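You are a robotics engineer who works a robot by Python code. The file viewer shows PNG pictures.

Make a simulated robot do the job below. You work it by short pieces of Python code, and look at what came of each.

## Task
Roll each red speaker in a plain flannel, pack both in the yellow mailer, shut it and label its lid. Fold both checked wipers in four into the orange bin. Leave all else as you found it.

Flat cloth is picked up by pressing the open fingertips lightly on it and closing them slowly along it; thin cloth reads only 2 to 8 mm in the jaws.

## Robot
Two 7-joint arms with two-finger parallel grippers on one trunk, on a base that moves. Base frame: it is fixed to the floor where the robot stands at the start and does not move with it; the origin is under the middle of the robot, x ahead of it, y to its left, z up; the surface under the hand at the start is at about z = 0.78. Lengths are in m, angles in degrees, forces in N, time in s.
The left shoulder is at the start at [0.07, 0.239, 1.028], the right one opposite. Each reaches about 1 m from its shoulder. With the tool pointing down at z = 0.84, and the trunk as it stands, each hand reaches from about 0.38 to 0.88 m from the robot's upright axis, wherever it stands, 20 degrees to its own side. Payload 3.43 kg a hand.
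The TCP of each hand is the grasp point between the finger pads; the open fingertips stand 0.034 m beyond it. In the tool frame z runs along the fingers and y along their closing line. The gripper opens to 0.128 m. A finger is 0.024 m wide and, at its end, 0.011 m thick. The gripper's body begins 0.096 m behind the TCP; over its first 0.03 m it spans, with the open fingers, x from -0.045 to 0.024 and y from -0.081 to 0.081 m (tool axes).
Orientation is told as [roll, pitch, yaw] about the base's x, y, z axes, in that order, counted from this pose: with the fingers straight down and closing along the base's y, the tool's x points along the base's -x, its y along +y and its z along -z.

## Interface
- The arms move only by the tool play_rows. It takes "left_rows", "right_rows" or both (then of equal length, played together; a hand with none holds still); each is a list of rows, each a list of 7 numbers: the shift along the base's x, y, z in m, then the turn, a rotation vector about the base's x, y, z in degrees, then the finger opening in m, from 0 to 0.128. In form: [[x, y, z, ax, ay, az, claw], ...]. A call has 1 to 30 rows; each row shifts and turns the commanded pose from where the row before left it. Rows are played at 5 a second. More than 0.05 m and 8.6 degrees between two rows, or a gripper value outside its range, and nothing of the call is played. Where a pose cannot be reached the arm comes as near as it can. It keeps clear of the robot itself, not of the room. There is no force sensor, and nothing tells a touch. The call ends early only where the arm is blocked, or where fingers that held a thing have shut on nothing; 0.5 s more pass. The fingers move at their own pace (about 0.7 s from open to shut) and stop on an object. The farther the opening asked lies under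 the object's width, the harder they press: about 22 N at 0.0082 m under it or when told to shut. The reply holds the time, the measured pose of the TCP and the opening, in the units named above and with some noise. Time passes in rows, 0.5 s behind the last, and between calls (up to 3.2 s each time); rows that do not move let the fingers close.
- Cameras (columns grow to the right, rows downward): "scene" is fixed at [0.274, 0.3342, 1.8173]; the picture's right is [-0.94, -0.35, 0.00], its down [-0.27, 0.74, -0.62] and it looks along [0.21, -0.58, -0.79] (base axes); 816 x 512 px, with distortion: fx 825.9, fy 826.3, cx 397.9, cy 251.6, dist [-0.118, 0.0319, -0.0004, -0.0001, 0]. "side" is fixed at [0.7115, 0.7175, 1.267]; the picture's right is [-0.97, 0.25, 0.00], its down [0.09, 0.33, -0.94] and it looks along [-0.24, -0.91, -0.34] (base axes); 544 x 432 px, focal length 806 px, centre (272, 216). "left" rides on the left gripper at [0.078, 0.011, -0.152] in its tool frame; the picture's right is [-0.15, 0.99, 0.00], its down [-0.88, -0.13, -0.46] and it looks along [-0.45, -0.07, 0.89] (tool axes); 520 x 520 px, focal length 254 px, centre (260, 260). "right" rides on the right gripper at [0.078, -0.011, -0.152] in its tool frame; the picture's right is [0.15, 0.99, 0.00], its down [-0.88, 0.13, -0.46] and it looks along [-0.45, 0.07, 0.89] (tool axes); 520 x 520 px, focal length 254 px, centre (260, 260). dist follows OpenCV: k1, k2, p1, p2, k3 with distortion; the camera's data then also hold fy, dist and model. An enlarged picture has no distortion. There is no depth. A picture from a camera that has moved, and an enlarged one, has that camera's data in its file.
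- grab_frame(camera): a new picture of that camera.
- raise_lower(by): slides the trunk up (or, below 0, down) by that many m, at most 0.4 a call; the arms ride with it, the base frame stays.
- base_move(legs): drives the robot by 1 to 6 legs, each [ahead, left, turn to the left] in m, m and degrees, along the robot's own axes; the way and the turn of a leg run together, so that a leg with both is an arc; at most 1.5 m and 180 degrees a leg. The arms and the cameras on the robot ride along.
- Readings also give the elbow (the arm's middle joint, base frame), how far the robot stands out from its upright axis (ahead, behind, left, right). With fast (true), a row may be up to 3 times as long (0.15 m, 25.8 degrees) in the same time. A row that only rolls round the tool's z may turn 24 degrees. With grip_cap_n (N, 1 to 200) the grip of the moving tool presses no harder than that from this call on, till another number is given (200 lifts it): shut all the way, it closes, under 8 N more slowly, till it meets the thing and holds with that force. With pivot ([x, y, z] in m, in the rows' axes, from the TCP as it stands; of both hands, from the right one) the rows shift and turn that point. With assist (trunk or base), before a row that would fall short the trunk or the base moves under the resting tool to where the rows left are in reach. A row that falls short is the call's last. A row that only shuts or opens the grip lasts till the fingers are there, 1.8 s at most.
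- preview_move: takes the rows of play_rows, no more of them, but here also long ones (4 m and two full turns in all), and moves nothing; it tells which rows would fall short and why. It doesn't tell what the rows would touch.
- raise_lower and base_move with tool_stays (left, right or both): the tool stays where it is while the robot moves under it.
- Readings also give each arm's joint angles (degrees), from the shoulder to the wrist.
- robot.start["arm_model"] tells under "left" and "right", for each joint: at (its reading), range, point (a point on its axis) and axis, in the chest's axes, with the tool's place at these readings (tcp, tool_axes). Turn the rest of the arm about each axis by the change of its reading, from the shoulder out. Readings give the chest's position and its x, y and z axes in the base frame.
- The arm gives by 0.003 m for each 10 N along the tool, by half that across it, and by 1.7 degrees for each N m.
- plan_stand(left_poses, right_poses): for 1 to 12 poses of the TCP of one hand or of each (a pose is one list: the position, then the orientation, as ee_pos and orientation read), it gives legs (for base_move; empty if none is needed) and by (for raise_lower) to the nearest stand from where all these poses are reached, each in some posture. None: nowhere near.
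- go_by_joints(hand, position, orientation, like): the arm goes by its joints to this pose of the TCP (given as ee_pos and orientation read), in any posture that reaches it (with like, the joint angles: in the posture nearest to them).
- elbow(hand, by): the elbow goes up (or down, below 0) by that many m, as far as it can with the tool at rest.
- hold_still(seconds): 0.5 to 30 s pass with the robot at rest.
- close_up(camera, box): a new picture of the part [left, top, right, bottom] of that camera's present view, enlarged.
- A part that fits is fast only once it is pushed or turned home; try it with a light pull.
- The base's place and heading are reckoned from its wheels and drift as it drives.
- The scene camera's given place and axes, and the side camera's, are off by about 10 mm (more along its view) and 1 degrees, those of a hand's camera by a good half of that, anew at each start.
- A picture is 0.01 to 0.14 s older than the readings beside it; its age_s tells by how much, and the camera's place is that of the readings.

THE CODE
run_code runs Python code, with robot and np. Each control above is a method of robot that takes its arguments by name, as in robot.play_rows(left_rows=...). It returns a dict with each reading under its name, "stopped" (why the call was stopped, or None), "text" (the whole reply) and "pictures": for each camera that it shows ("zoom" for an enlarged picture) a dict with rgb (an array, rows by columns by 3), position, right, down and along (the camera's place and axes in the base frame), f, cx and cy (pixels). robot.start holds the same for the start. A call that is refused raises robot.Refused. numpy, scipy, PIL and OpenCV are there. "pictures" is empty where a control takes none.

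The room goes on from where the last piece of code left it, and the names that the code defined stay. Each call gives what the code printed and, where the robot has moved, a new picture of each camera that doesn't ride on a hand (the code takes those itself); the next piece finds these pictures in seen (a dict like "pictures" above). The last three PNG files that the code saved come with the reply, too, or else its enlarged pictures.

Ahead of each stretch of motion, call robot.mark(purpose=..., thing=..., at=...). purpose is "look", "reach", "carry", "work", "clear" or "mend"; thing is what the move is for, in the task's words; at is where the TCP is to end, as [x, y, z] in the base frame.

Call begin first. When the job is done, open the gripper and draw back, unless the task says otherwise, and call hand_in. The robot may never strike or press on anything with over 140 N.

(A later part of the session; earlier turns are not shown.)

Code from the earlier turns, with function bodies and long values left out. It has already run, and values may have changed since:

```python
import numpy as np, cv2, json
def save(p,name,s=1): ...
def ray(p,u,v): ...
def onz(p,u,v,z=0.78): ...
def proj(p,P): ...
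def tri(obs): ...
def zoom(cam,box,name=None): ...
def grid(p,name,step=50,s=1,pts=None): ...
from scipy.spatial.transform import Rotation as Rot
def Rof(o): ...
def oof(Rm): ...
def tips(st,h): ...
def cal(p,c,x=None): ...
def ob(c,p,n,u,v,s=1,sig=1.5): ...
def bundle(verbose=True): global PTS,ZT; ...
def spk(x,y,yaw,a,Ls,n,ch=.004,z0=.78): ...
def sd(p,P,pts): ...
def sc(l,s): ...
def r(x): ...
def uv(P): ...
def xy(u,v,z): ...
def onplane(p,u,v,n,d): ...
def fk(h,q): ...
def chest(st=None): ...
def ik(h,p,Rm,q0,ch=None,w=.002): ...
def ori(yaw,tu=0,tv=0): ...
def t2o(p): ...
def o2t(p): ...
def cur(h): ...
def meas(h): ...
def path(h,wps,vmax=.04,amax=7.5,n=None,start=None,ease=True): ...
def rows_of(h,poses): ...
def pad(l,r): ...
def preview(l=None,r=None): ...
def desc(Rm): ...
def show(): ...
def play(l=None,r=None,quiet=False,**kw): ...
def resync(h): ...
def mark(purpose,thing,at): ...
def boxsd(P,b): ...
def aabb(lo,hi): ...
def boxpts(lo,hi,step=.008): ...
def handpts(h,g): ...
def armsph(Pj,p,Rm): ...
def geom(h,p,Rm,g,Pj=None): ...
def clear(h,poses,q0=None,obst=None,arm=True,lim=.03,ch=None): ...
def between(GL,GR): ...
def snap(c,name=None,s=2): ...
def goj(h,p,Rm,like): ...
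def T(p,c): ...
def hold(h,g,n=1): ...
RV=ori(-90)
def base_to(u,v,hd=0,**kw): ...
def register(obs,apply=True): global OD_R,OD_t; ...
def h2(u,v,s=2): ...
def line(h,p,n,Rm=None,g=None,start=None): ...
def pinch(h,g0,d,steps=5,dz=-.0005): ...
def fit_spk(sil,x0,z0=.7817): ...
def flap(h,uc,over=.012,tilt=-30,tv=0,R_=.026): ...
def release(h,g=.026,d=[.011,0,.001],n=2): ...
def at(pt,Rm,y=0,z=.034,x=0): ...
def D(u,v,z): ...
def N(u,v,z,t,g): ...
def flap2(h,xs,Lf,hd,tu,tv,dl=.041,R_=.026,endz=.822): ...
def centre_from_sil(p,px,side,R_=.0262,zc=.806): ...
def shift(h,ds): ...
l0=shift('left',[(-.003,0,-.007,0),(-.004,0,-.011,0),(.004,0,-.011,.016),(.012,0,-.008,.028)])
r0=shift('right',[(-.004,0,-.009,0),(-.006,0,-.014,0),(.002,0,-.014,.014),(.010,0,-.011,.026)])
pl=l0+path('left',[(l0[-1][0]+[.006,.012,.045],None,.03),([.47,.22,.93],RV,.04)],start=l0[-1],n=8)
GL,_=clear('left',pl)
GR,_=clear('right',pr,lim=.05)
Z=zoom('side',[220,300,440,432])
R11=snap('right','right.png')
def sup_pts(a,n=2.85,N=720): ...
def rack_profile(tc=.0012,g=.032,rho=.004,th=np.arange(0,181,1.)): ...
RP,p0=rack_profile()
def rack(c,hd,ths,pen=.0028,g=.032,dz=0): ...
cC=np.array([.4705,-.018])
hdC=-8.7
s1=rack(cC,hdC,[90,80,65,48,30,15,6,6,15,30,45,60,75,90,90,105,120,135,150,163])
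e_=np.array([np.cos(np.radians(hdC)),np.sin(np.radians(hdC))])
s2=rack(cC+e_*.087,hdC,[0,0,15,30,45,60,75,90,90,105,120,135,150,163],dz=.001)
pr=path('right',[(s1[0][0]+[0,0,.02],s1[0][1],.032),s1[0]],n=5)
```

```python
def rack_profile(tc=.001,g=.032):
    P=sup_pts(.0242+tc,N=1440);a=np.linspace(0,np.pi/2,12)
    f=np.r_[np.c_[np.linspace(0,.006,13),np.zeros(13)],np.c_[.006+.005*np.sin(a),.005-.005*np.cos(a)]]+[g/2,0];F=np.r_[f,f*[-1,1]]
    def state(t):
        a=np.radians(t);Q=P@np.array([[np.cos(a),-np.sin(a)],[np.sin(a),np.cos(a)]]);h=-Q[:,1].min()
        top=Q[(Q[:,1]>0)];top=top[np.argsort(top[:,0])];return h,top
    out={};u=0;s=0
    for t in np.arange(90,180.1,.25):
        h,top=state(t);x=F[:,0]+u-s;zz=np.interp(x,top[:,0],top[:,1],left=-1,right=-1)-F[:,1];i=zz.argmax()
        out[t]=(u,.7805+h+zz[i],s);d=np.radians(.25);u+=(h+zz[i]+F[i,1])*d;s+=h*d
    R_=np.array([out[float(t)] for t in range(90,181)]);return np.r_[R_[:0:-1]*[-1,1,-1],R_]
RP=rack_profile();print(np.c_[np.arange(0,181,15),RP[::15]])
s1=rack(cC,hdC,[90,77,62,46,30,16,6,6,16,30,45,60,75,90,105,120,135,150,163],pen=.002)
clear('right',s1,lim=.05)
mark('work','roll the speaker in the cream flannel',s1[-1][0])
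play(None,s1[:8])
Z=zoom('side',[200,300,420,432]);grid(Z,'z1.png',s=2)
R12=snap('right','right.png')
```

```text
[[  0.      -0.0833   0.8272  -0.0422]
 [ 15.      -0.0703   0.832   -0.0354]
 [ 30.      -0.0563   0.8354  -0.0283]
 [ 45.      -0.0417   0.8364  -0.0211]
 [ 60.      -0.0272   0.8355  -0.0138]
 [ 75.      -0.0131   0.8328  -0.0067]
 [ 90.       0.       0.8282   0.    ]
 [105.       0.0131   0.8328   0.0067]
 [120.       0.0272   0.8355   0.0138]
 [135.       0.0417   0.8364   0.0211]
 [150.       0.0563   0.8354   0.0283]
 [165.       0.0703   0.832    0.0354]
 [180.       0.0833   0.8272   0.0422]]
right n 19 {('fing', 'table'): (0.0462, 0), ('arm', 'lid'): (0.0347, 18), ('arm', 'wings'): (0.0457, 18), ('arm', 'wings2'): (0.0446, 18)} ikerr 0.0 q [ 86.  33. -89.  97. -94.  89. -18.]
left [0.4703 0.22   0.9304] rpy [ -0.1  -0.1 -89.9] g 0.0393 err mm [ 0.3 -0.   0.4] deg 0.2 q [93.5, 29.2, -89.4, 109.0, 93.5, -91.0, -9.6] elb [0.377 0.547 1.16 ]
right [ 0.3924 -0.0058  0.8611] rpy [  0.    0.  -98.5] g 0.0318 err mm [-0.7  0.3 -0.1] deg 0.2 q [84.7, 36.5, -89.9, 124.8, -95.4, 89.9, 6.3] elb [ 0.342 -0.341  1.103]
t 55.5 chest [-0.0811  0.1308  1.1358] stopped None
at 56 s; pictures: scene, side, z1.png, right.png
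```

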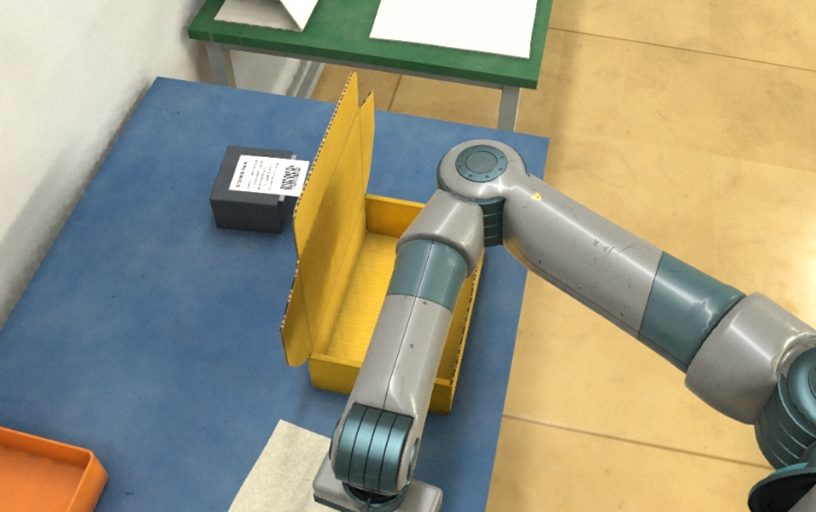

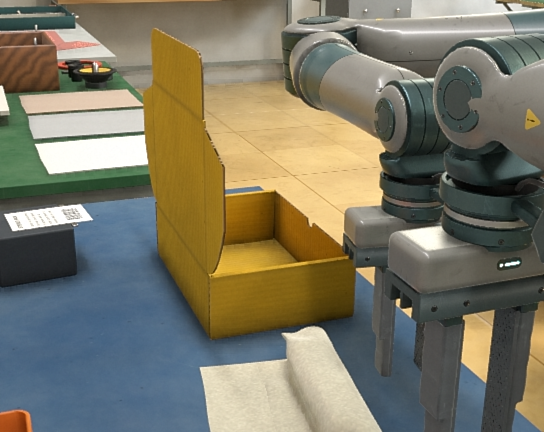

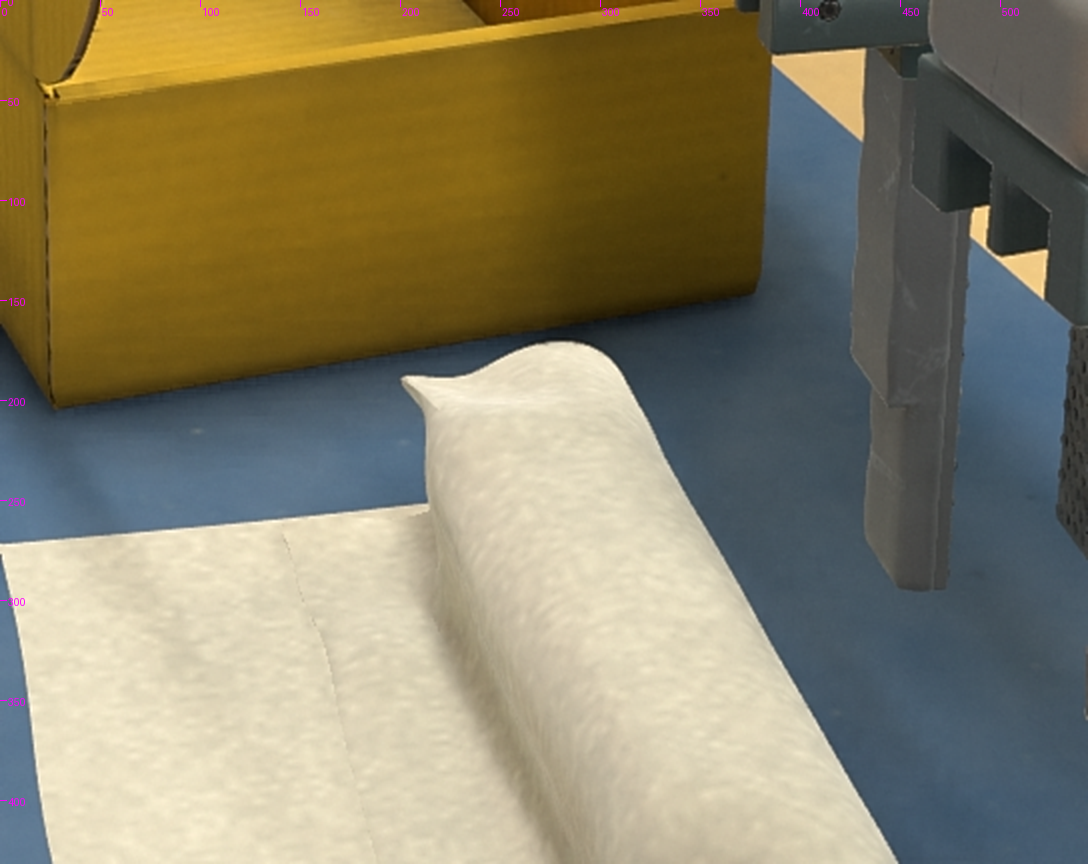

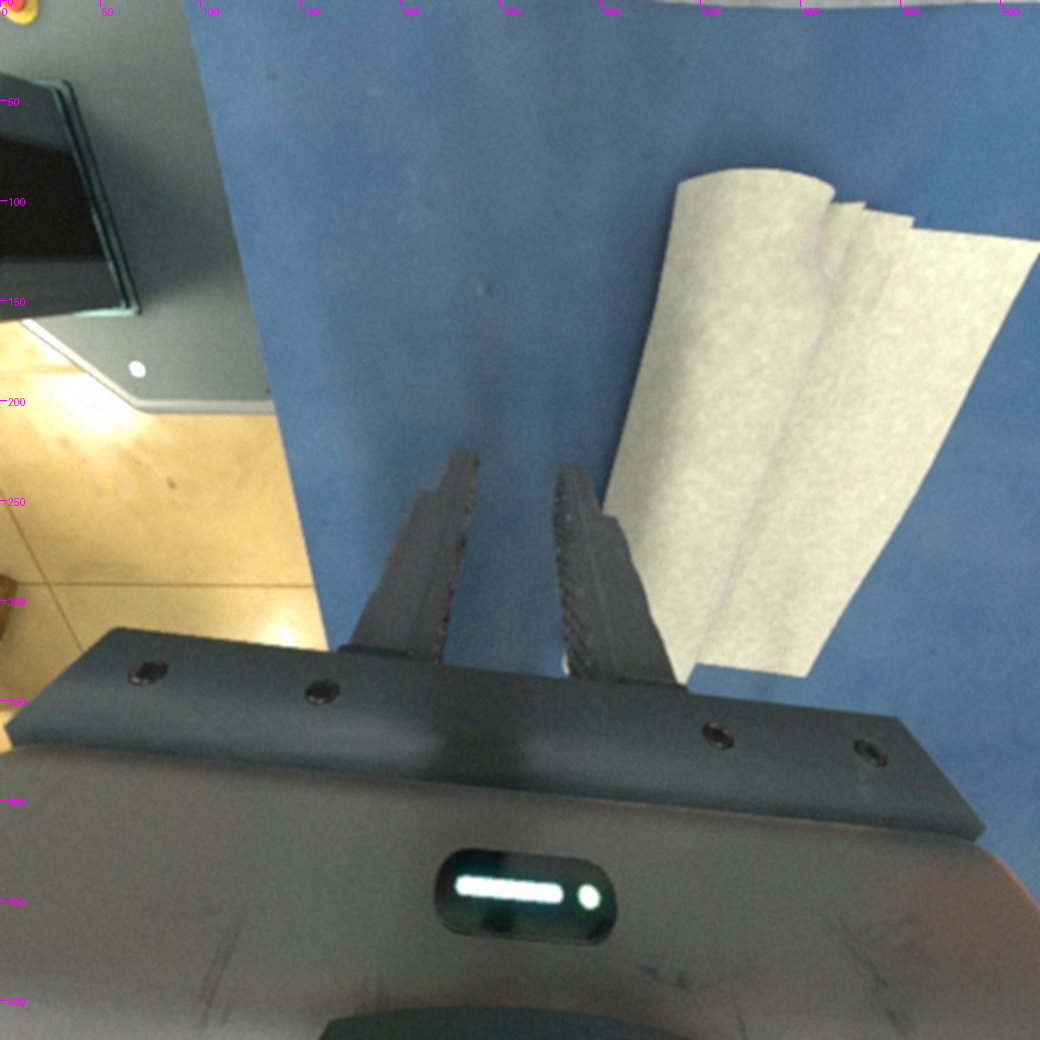

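```python
print(centre_from_sil(T(R12,'right'),sc([(672,230),(640,360),(605,505)],2),-1))
print(centre_from_sil(T(Z,'side'),sc([(670,465),(760,630),(830,750),(890,855)],2),-1))
print('far',centre_from_sil(T(Z,'side'),sc([(426,470),(440,560),(500,720),(560,850)],2),1))
for n,a in dict(e1=(284,535),e2=(330,680),e3=(370,850)).items(): print(n,onz(T(Z,'side'),*h2(*a),.783))
L12=snap('left');Za=zoom('left',[230,270,390,390]);grid(Za,'z1.png',s=1.8)
```

```text
[[ 0.4759  0.0841]
 [ 0.4687  0.0373]
 [ 0.4588 -0.0285]]
[[ 0.4615 -0.0698]
 [ 0.4723 -0.0016]
 [ 0.4784  0.0425]
 [ 0.4835  0.0775]]
far [[ 0.4452 -0.1403]
 [ 0.4571 -0.0999]
 [ 0.4689 -0.0339]
 [ 0.4752  0.014 ]]
e1 [ 0.5069 -0.1344  0.783 ]
e2 [ 0.5177 -0.0724  0.783 ]
e3 [ 0.5315 -0.0099  0.783 ]
at 56 s; pictures: z1.png
```

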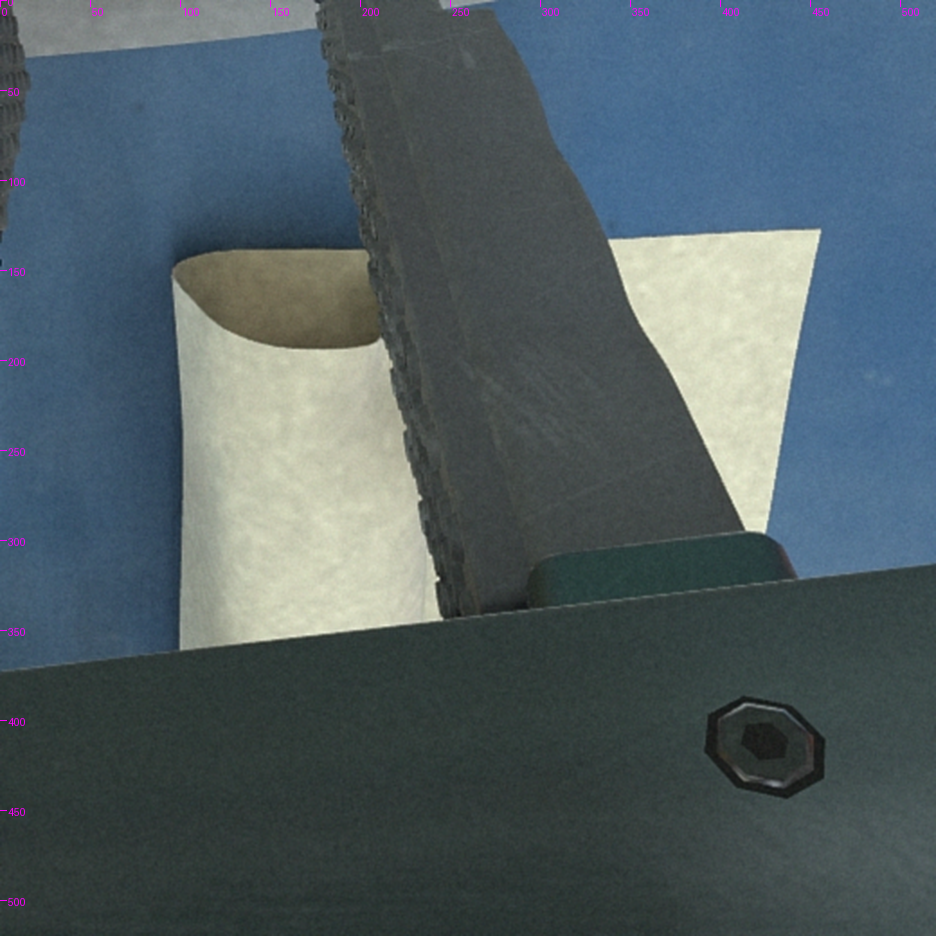

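```python
def rack(c,hd,ths,pen=.002,g=.032,cap=.8303,dz=0,tv=0,dv=0):
    e=np.array([np.cos(np.radians(hd)),np.sin(np.radians(hd)),0]);f=np.array([-e[1],e[0],0]);Rm=Rot.from_euler('z',hd,degrees=True).as_matrix()@ori(-90,0,tv);o=[]
    for t in ths:
        du=np.interp(t,np.arange(181),RP[:,0]);z=min(np.interp(t,np.arange(181),RP[:,1])-pen,cap)+dz+.011*abs(np.sin(np.radians(tv)))
        o.append((at(np.array([c[0],c[1],z])+e*du+f*dv,Rm),Rm,g))
    return o
c0=np.array([.470,-.020])
s1=rack(c0+e_*.042,hdC,[2,2,15,30,45,60,75,90,105,120,135,150,163],tv=-6,dv=.012)
pr=path('right',[(s1[0][0]+[-.012,0,.012],s1[0][1],.032),s1[0]],n=4)
up=[(s1[-1][0]+[.004,.002,.012],s1[-1][1],.032),(s1[-1][0]+[-.008,.004,.028],s1[-1][1],.032)]
up+=path('right',[(np.array([.515,-.005,.892]),None,None)],start=up[-1],n=3)
clear('right',pr+s1+up,lim=.05)
mark('work','roll the speaker in the cream flannel',s1[-1][0])
play(None,pr+s1[1:]+up)
Z=zoom('side',[150,300,400,432]);grid(Z,'z1.png',s=2)
R13=snap('right','right.png')
```

```text
right n 22 {('fing', 'table'): (0.0457, 3), ('arm', 'lid'): (0.011, 17), ('arm', 'wings'): (0.0433, 16), ('arm', 'wings2'): (0.0335, 16)} ikerr 0.0 q [ 89.  29. -90.  99. -92.  95. -11.]
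left [0.4705 0.2202 0.9303] rpy [ -0.1  -0.1 -89.9] g 0.0393 err mm [0.5 0.2 0.3] deg 0.2 q [93.4, 29.2, -89.5, 109.0, 93.3, -90.9, -9.5] elb [0.377 0.548 1.161]
right [ 0.5145 -0.0054  0.8915] rpy [  0.1  -6.  -98.6] g 0.0318 err mm [-0.5 -0.4 -0.5] deg 0.1 q [89.0, 28.6, -89.8, 100.1, -92.4, 95.6, -10.4] elb [ 0.372 -0.289  1.131]
t 60.6 chest [-0.0806  0.1309  1.1375] stopped None
at 61 s; pictures: scene, side, z1.png, right.png
```

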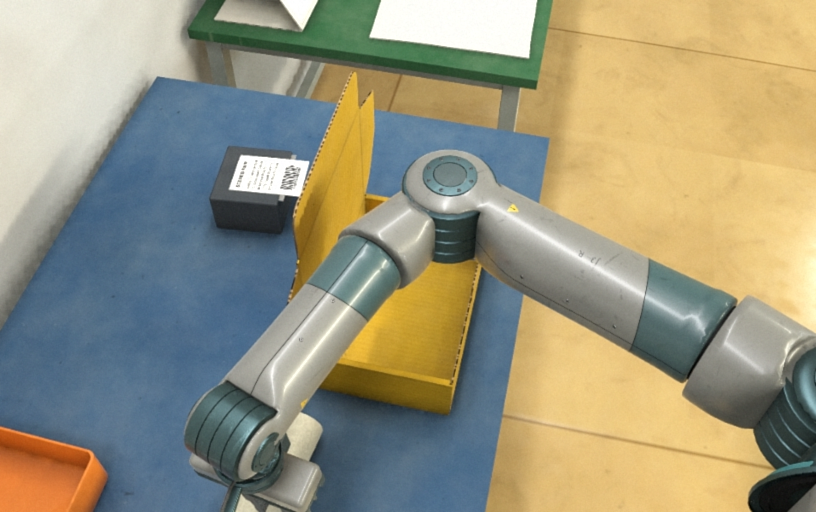

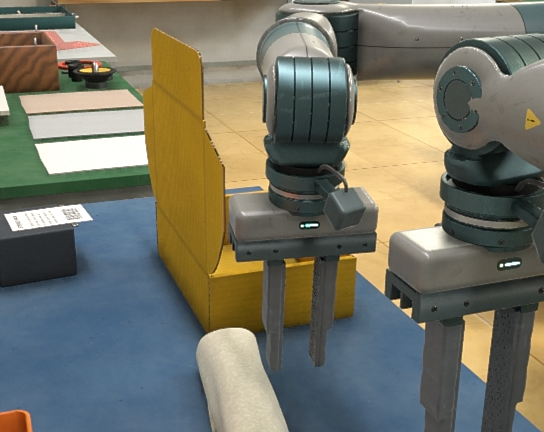

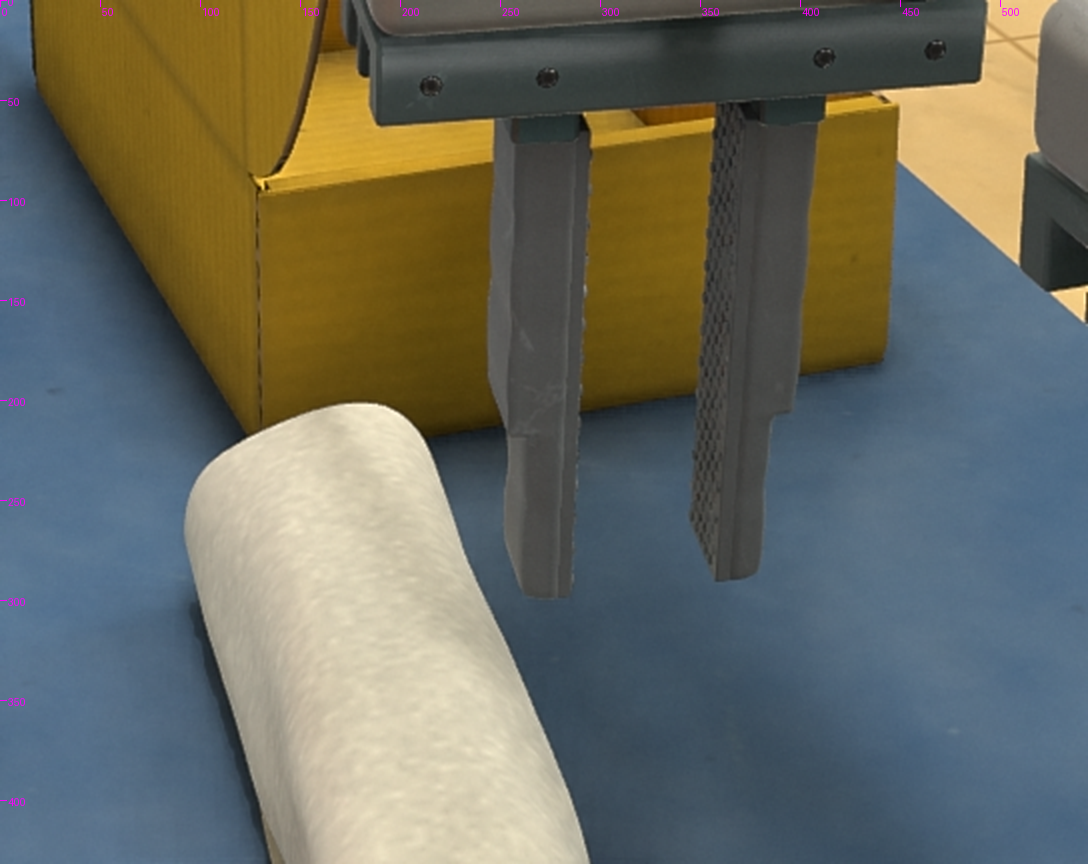

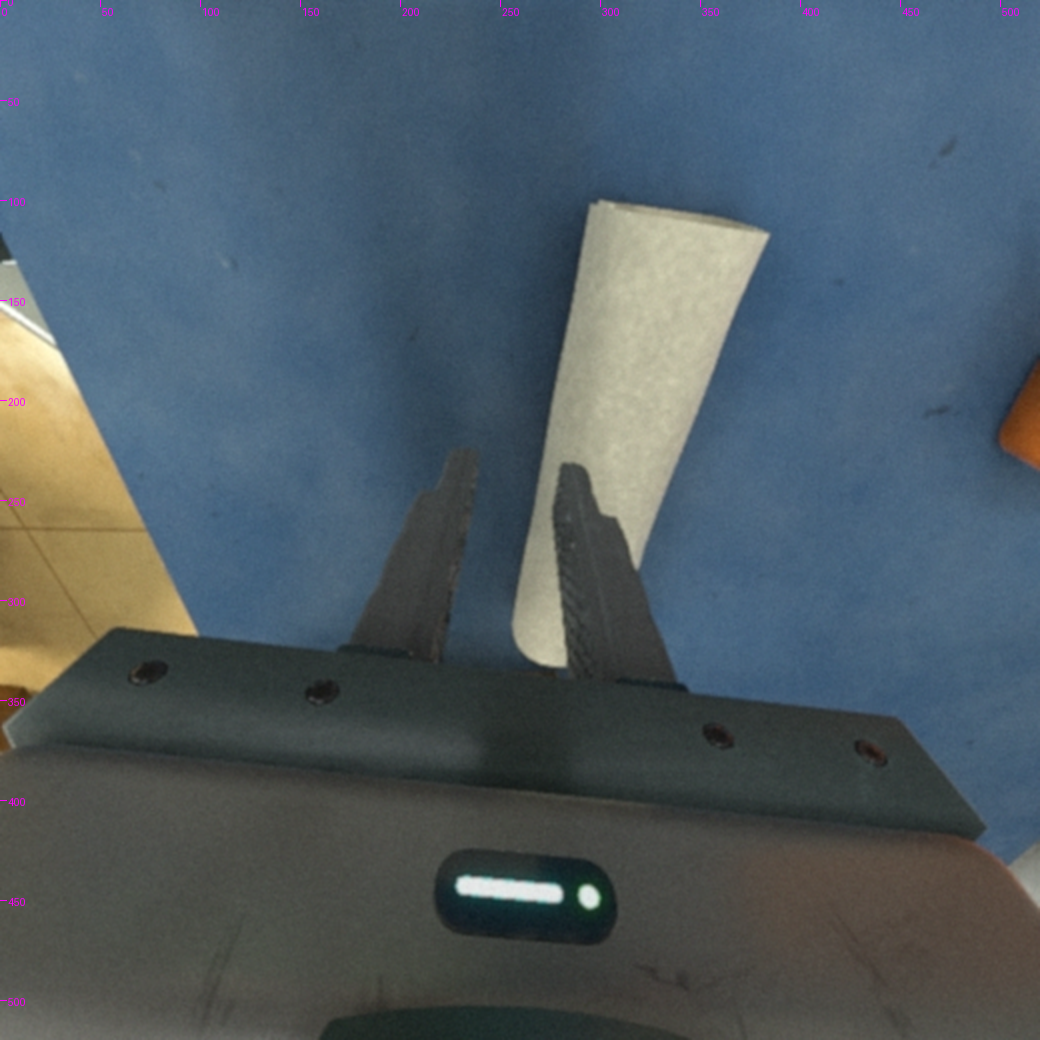

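```python
a=centre_from_sil(T(R13,'right'),sc([(570,330),(550,420),(538,480),(522,560)],2),-1,R_=.0272,zc=.807)
b=centre_from_sil(T(R13,'right'),sc([(718,360),(690,430),(665,495),(642,555)],2),1,R_=.0272,zc=.807)
c=centre_from_sil(T(Z,'side'),sc([(465,555),(510,660),(555,760),(585,850)],2),-1,R_=.0272,zc=.807)
d=centre_from_sil(T(Z,'side'),sc([(205,620),(235,730),(260,820)],2),1,R_=.0272,zc=.807)
print(a,b,c,d,sep='\n')
for n,a_ in dict(eL=(590,204),eL2=(769,234)).items(): print(n,onz(T(R13,'right'),*h2(*a_),.79))
print('edge',onz(T(Z,'side'),*h2(263,820),.782),onz(T(Z,'side'),*h2(272,860),.782))
L13=snap('left');Za=zoom('left',[270,260,390,380]);grid(Za,'z1.png',s=1.8)
```

```text
[[ 0.5627  0.0392]
 [ 0.5549 -0.0025]
 [ 0.5494 -0.0353]
 [ 0.5409 -0.0868]]
[[ 0.5717  0.0293]
 [ 0.5655 -0.0033]
 [ 0.5592 -0.0388]
 [ 0.5525 -0.0775]]
[[ 0.5519 -0.081 ]
 [ 0.5578 -0.0322]
 [ 0.5624  0.01  ]
 [ 0.5683  0.0438]]
[[ 0.5576 -0.1139]
 [ 0.564  -0.0626]
 [ 0.5687 -0.0245]]
eL [0.5424 0.086  0.79  ]
eL2 [0.619  0.0748 0.79  ]
edge [ 0.5892 -0.0448  0.782 ] [ 0.5916 -0.0287  0.782 ]
at 62 s; pictures: z1.png
```

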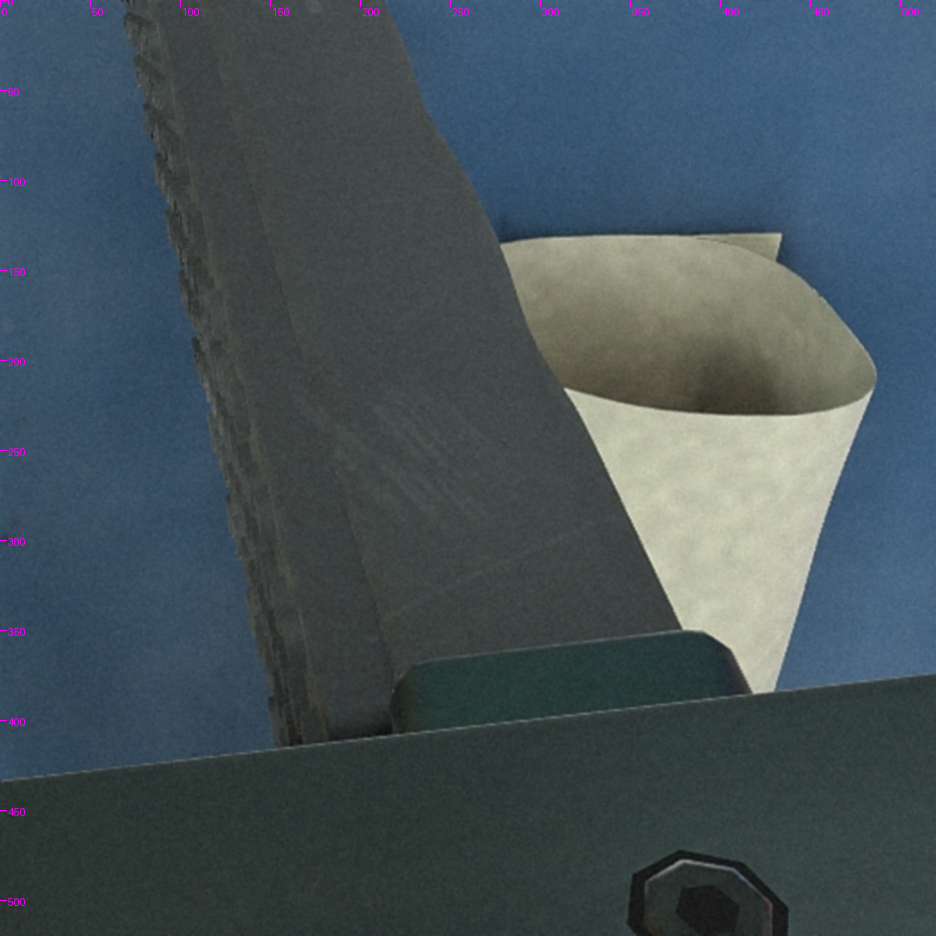

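```python
c0=np.array([.557,-.033])
s2=rack(c0+e_*.043,hdC,[2,15,30,45,60,72,80],tv=-9,dv=.012,dz=.001)
pr=path('right',[(s2[0][0]+[-.010,0,.010],s2[0][1],.032),s2[0]],n=4)
GVL,GVR=.372,.185;UP=.339
hl=np.array([UP,GVL,.832]);hr=np.array([UP,GVR,.832])
p2=path('right',[(s2[-1][0]+[0,.008,.03],s2[-1][1],.032),([.47,.09,.915],RV,.04),([.36,.175,.875],RV,.042),(hr,RV,.042)],start=s2[-1])
pr=pr+s2[1:]+p2
pl=path('left',[([.40,.33,.905],RV,.042),(hl+[0,0,.025],RV,.042),(hl,RV,.042)],n=len(p2))
pl=hold('left',.04,len(pr)-len(p2)-2)+pl+[pl[-1]]*2
GL,_=clear('left',pl);GR,_=clear('right',pr,lim=.04);between(GL,GR);preview(pl,pr)
```

```text
left n 22 {('fing', 'table'): (0.018, 21)} ikerr 0.0 q [ 84.  55. -96. 136.  79. -85.  -8.]
right n 22 {('fing', 'table'): (0.018, 21), ('arm', 'lid'): (0.0123, 9), ('arm', 'wings2'): (0.0295, 9)} ikerr 0.0 q [ 82.   9. -93. 116. -99.  90.  17.]
hand to hand (0.0359, 20, 'arm', 'cam')
every row is in reach
at 62 s; pictures: scene, side
```

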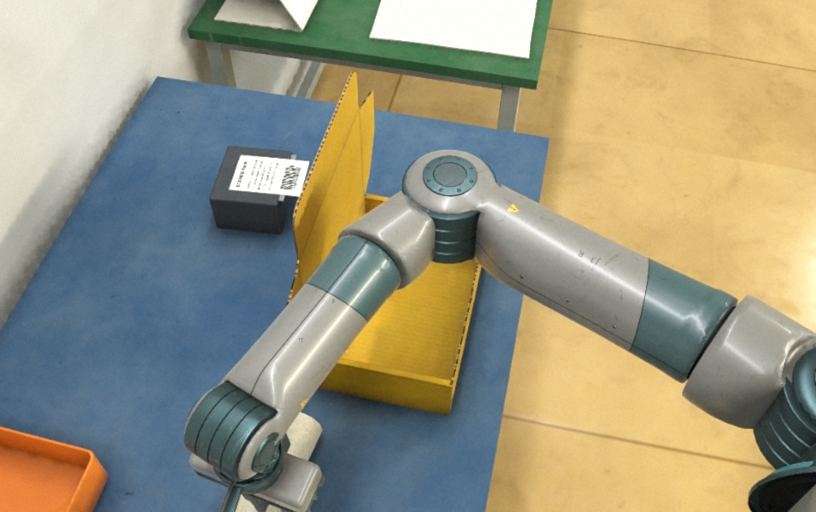

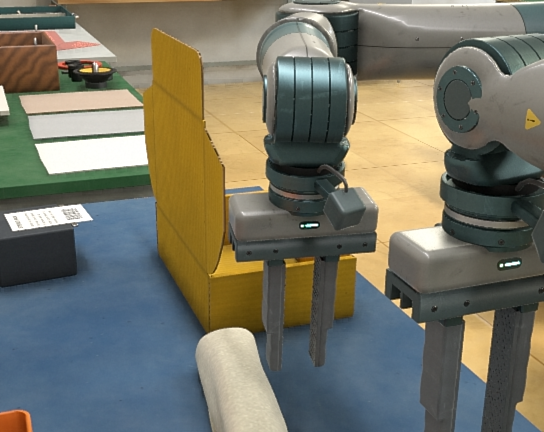

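```python
mark('work','roll the speaker in the cream flannel',s2[-1][0])
play(None,pr[:10]+[(s2[-1][0]+[.001,.003,.012],s2[-1][1],.032),(s2[-1][0]+[-.012,.012,.032],s2[-1][1],.032)])
Z=zoom('side',[120,300,370,432]);grid(Z,'z1.png',s=2)
R14=snap('right','right.png')
```

```text
left [0.4701 0.2203 0.9305] rpy [ -0.1  -0.1 -89.9] g 0.0393 err mm [0.1 0.3 0.5] deg 0.2 q [93.4, 29.2, -89.5, 109.1, 93.3, -90.9, -9.5] elb [0.377 0.548 1.161]
right [ 0.5805 -0.0086  0.8981] rpy [  0.   -9.1 -98.6] g 0.0318 err mm [-1.1  0.5  0.4] deg 0.1 q [90.1, 23.0, -90.7, 84.2, -93.3, 97.7, -20.8] elb [ 0.388 -0.249  1.138]
t 65.2 chest [-0.0807  0.1311  1.1375] stopped None
at 65 s; pictures: scene, side, z1.png, right.png
```

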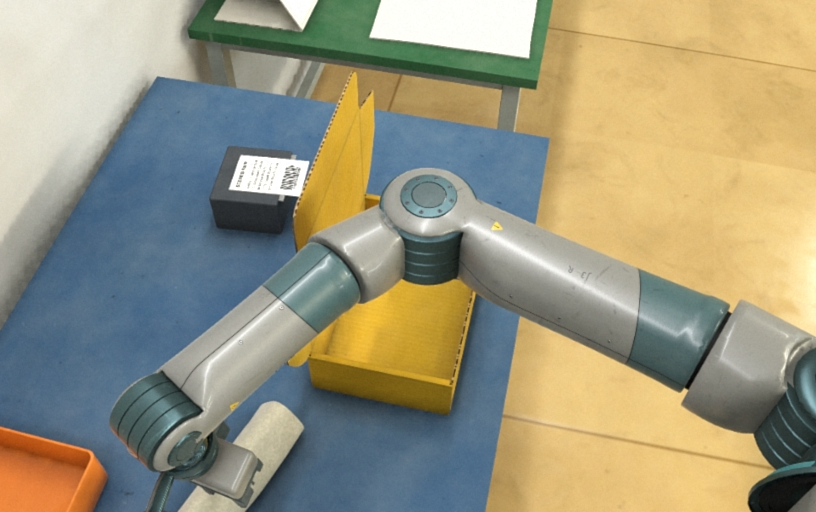

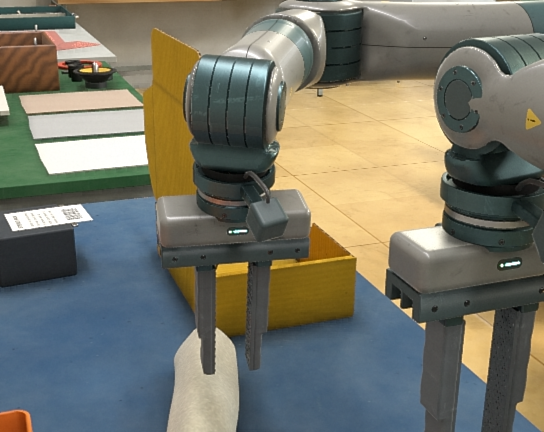

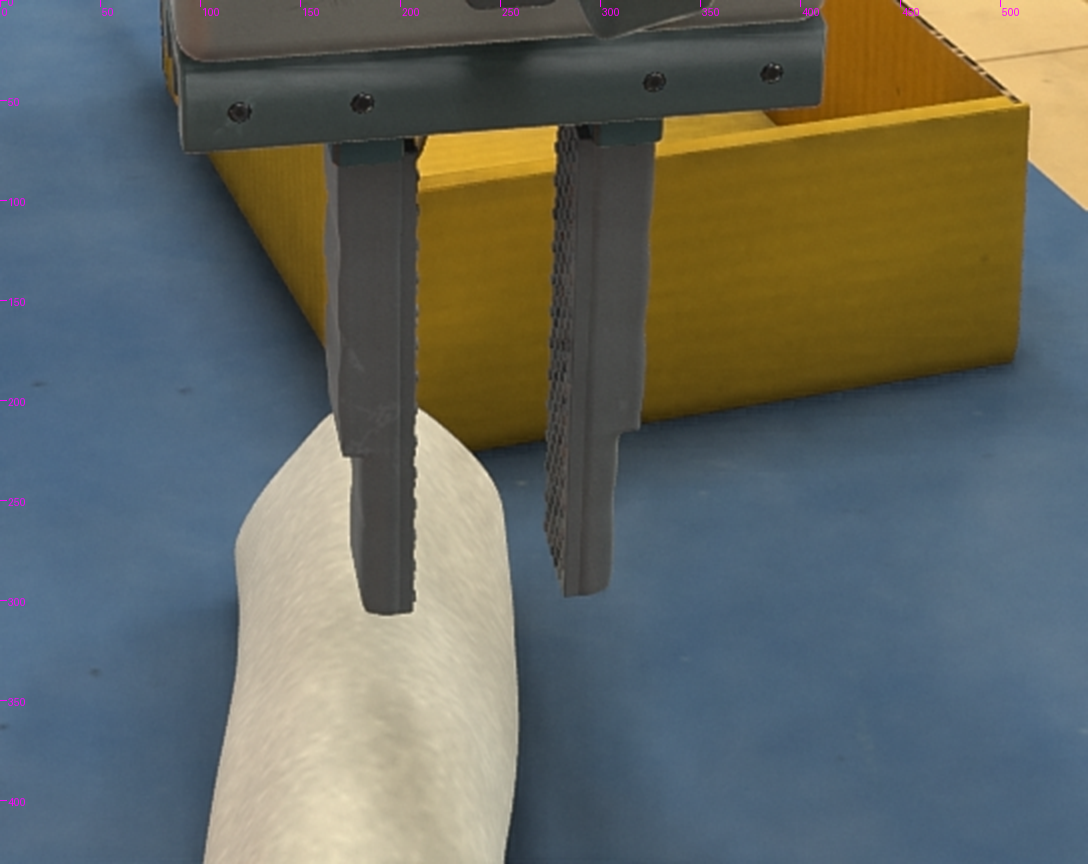

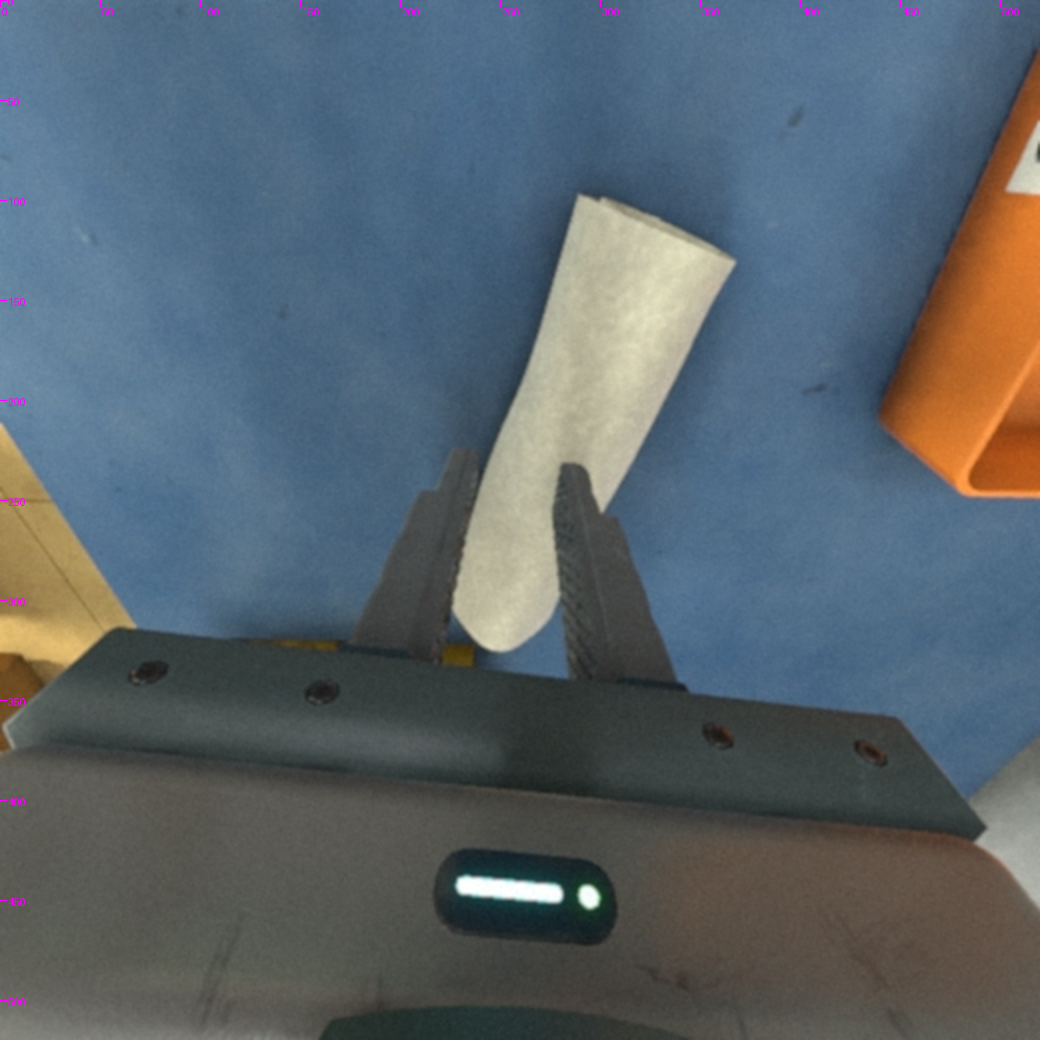

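```python
print(centre_from_sil(T(R14,'right'),sc([(548,310),(525,380),(490,455),(465,540)],2),-1,R_=.0272,zc=.807))
print(centre_from_sil(T(R14,'right'),sc([(690,350),(650,425),(605,510)],2),1,R_=.0272,zc=.807))
pr=path('right',[([.47,.09,.915],RV,.04),([.36,.175,.875],RV,.042),(hr,RV,.042)])
pl=path('left',[([.40,.33,.905],RV,.042),(hl+[0,0,.025],RV,.042),(hl,RV,.042)],n=len(pr)-1)
GL,_=clear('left',pl);GR,_=clear('right',pr,lim=.04);between(GL,GR)
mark('reach','grey flannel edge',hr)
play(pl,pr)
L15=snap('left','left.png');R15=snap('right','right.png')
```

```text
[[ 0.618   0.0383]
 [ 0.6079  0.0072]
 [ 0.59   -0.0317]
 [ 0.5735 -0.0861]]
[[ 0.6255  0.0238]
 [ 0.6135 -0.0126]
 [ 0.5968 -0.0642]]
left n 10 {('fing', 'table'): (0.018, 9)} ikerr 0.0 q [ 84.  55. -96. 136.  79. -85.  -7.]
right n 11 {('fing', 'table'): (0.018, 10), ('arm', 'lid'): (0.0237, 0)} ikerr 0.0 q [ 82.   9. -93. 116. -99.  90.  17.]
hand to hand (0.0359, 9, 'arm', 'cam')
left [0.3394 0.3713 0.8321] rpy [  0.   -0.2 -89.9] g 0.0424 err mm [ 0.4 -0.7  0.1] deg 0.2 q [84.5, 54.8, -96.4, 136.3, 79.7, -84.6, -7.1] elb [0.26  0.699 1.107]
right [0.3377 0.185  0.8324] rpy [  0.1   0.  -89.9] g 0.0419 err mm [-1.3 -0.   0.4] deg 0.1 q [82.7, 8.9, -93.5, 117.0, -98.8, 89.1, 17.8] elb [ 0.406 -0.147  1.08 ]
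t 68.8 chest [-0.0817  0.1326  1.1362] stopped None
at 69 s; pictures: scene, side, left.png, right.png
```

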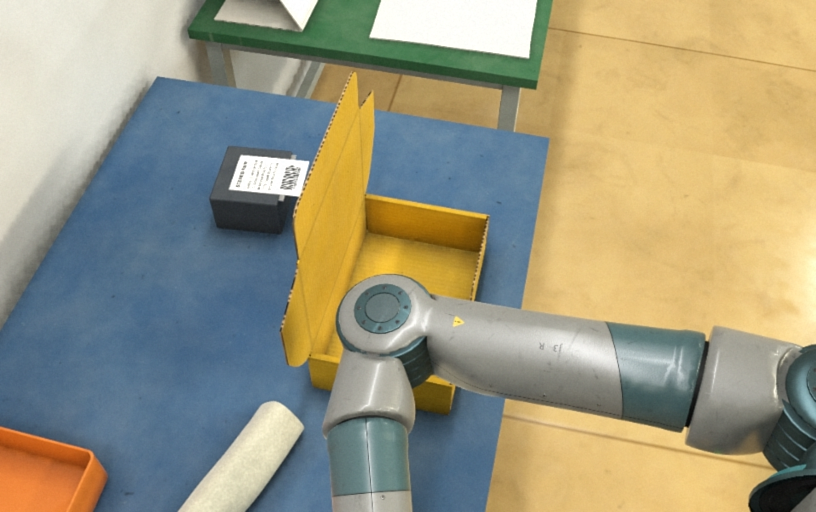

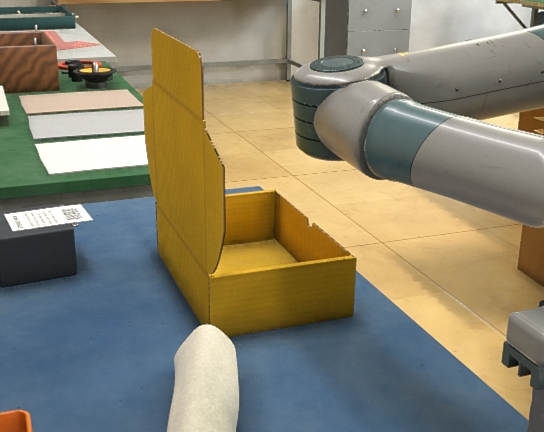

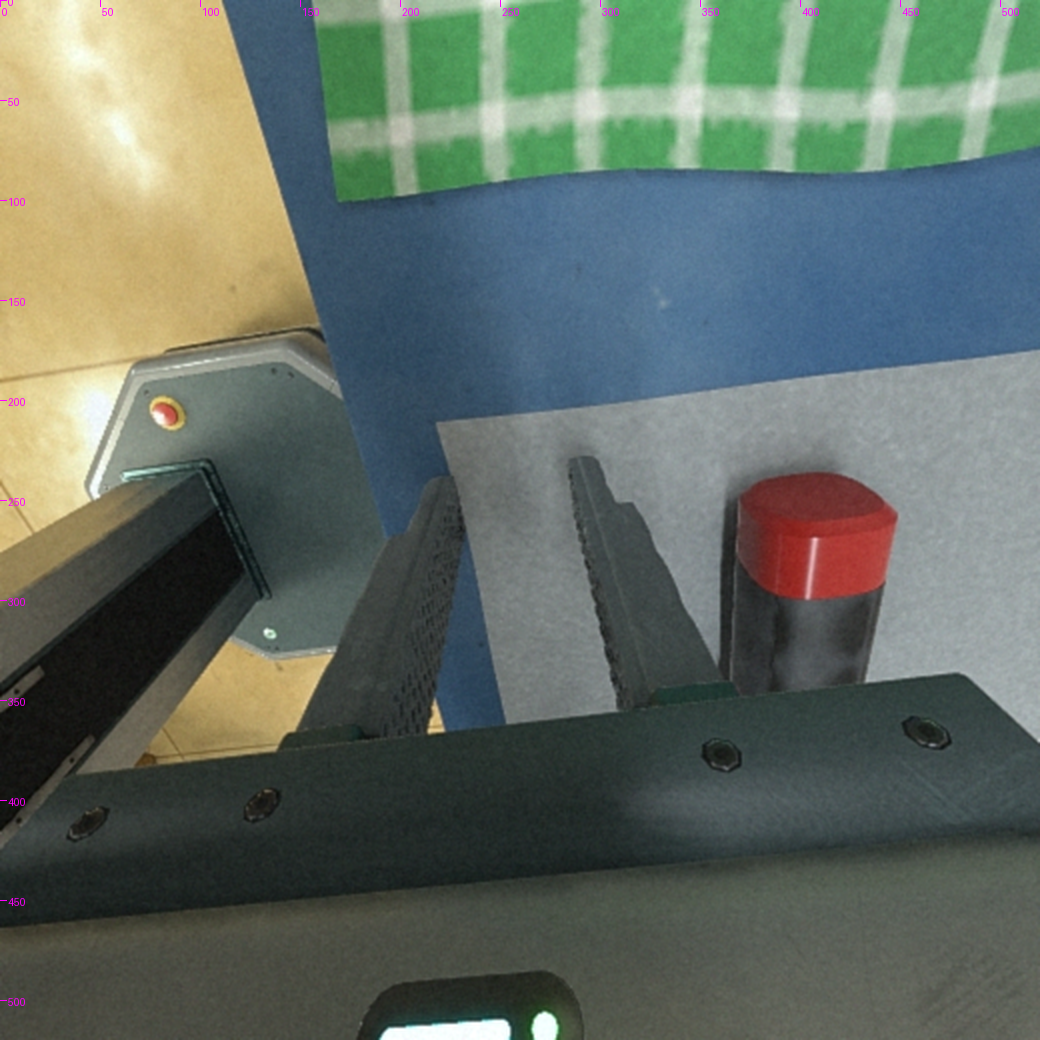

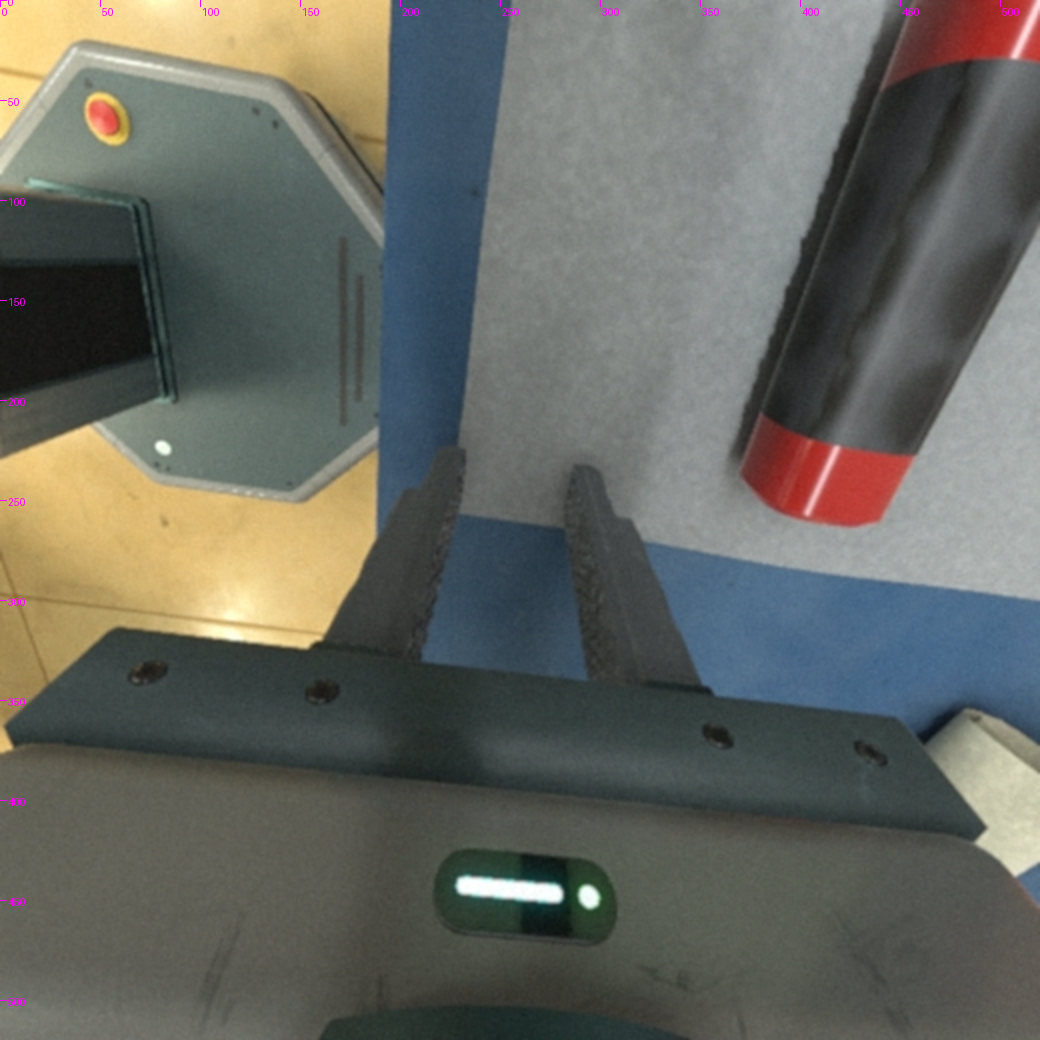

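```python
eL=onz(T(L15,'left'),*h2(437,423),.781);eR=onz(T(R15,'right'),*h2(461,440),.781);print(eL,eR,onz(T(L15,'left'),*h2(336,201),.781))
def press_pinch(h,p,Rm,g,d,steps=7):
    "down onto the cloth at p, then close while the hand shifts by d (the shift leads, as the arm lags)"
    o=line(h,p,3,Rm,g);o.append(o[-1]);p=np.array(p,float)
    for i in range(steps+1): o.append((p+np.array(d)*min(1,(i+1)/steps),Rm,g*(1-i/steps)))
    return o+[o[-1]]
pl=press_pinch('left',[eL[0]+.031,GVL,.8128],RV,.042,[.015,0,0]);pr=press_pinch('right',[eR[0]+.031,GVR,.8130],RV,.042,[.015,0,0])
mark('work','grey flannel edge',pr[-1][0])
play(pl,pr)
L16=snap('left','left.png');R16=snap('right','right.png')
```

```text
[0.3107 0.3998 0.781 ] [0.3113 0.1934 0.781 ] [0.2947 0.4777 0.781 ]
left [0.3561 0.3714 0.815 ] rpy [  0.2  -0.2 -89.9] g 0.002 err mm [-0.6 -0.6  2.2] deg 0.3 q [82.7, 53.9, -96.9, 132.8, 77.7, -83.4, -9.5] elb [0.265 0.694 1.097]
right [0.3557 0.1849 0.8153] rpy [ -0.1   0.1 -89.8] g 0.006 err mm [-1.6 -0.1  2.3] deg 0.2 q [81.4, 9.4, -94.5, 113.6, -100.2, 87.8, 14.0] elb [ 0.404 -0.15   1.07 ]
t 76.7 chest [-0.0828  0.1324  1.1362] stopped None
at 77 s; pictures: scene, side, left.png, right.png
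```

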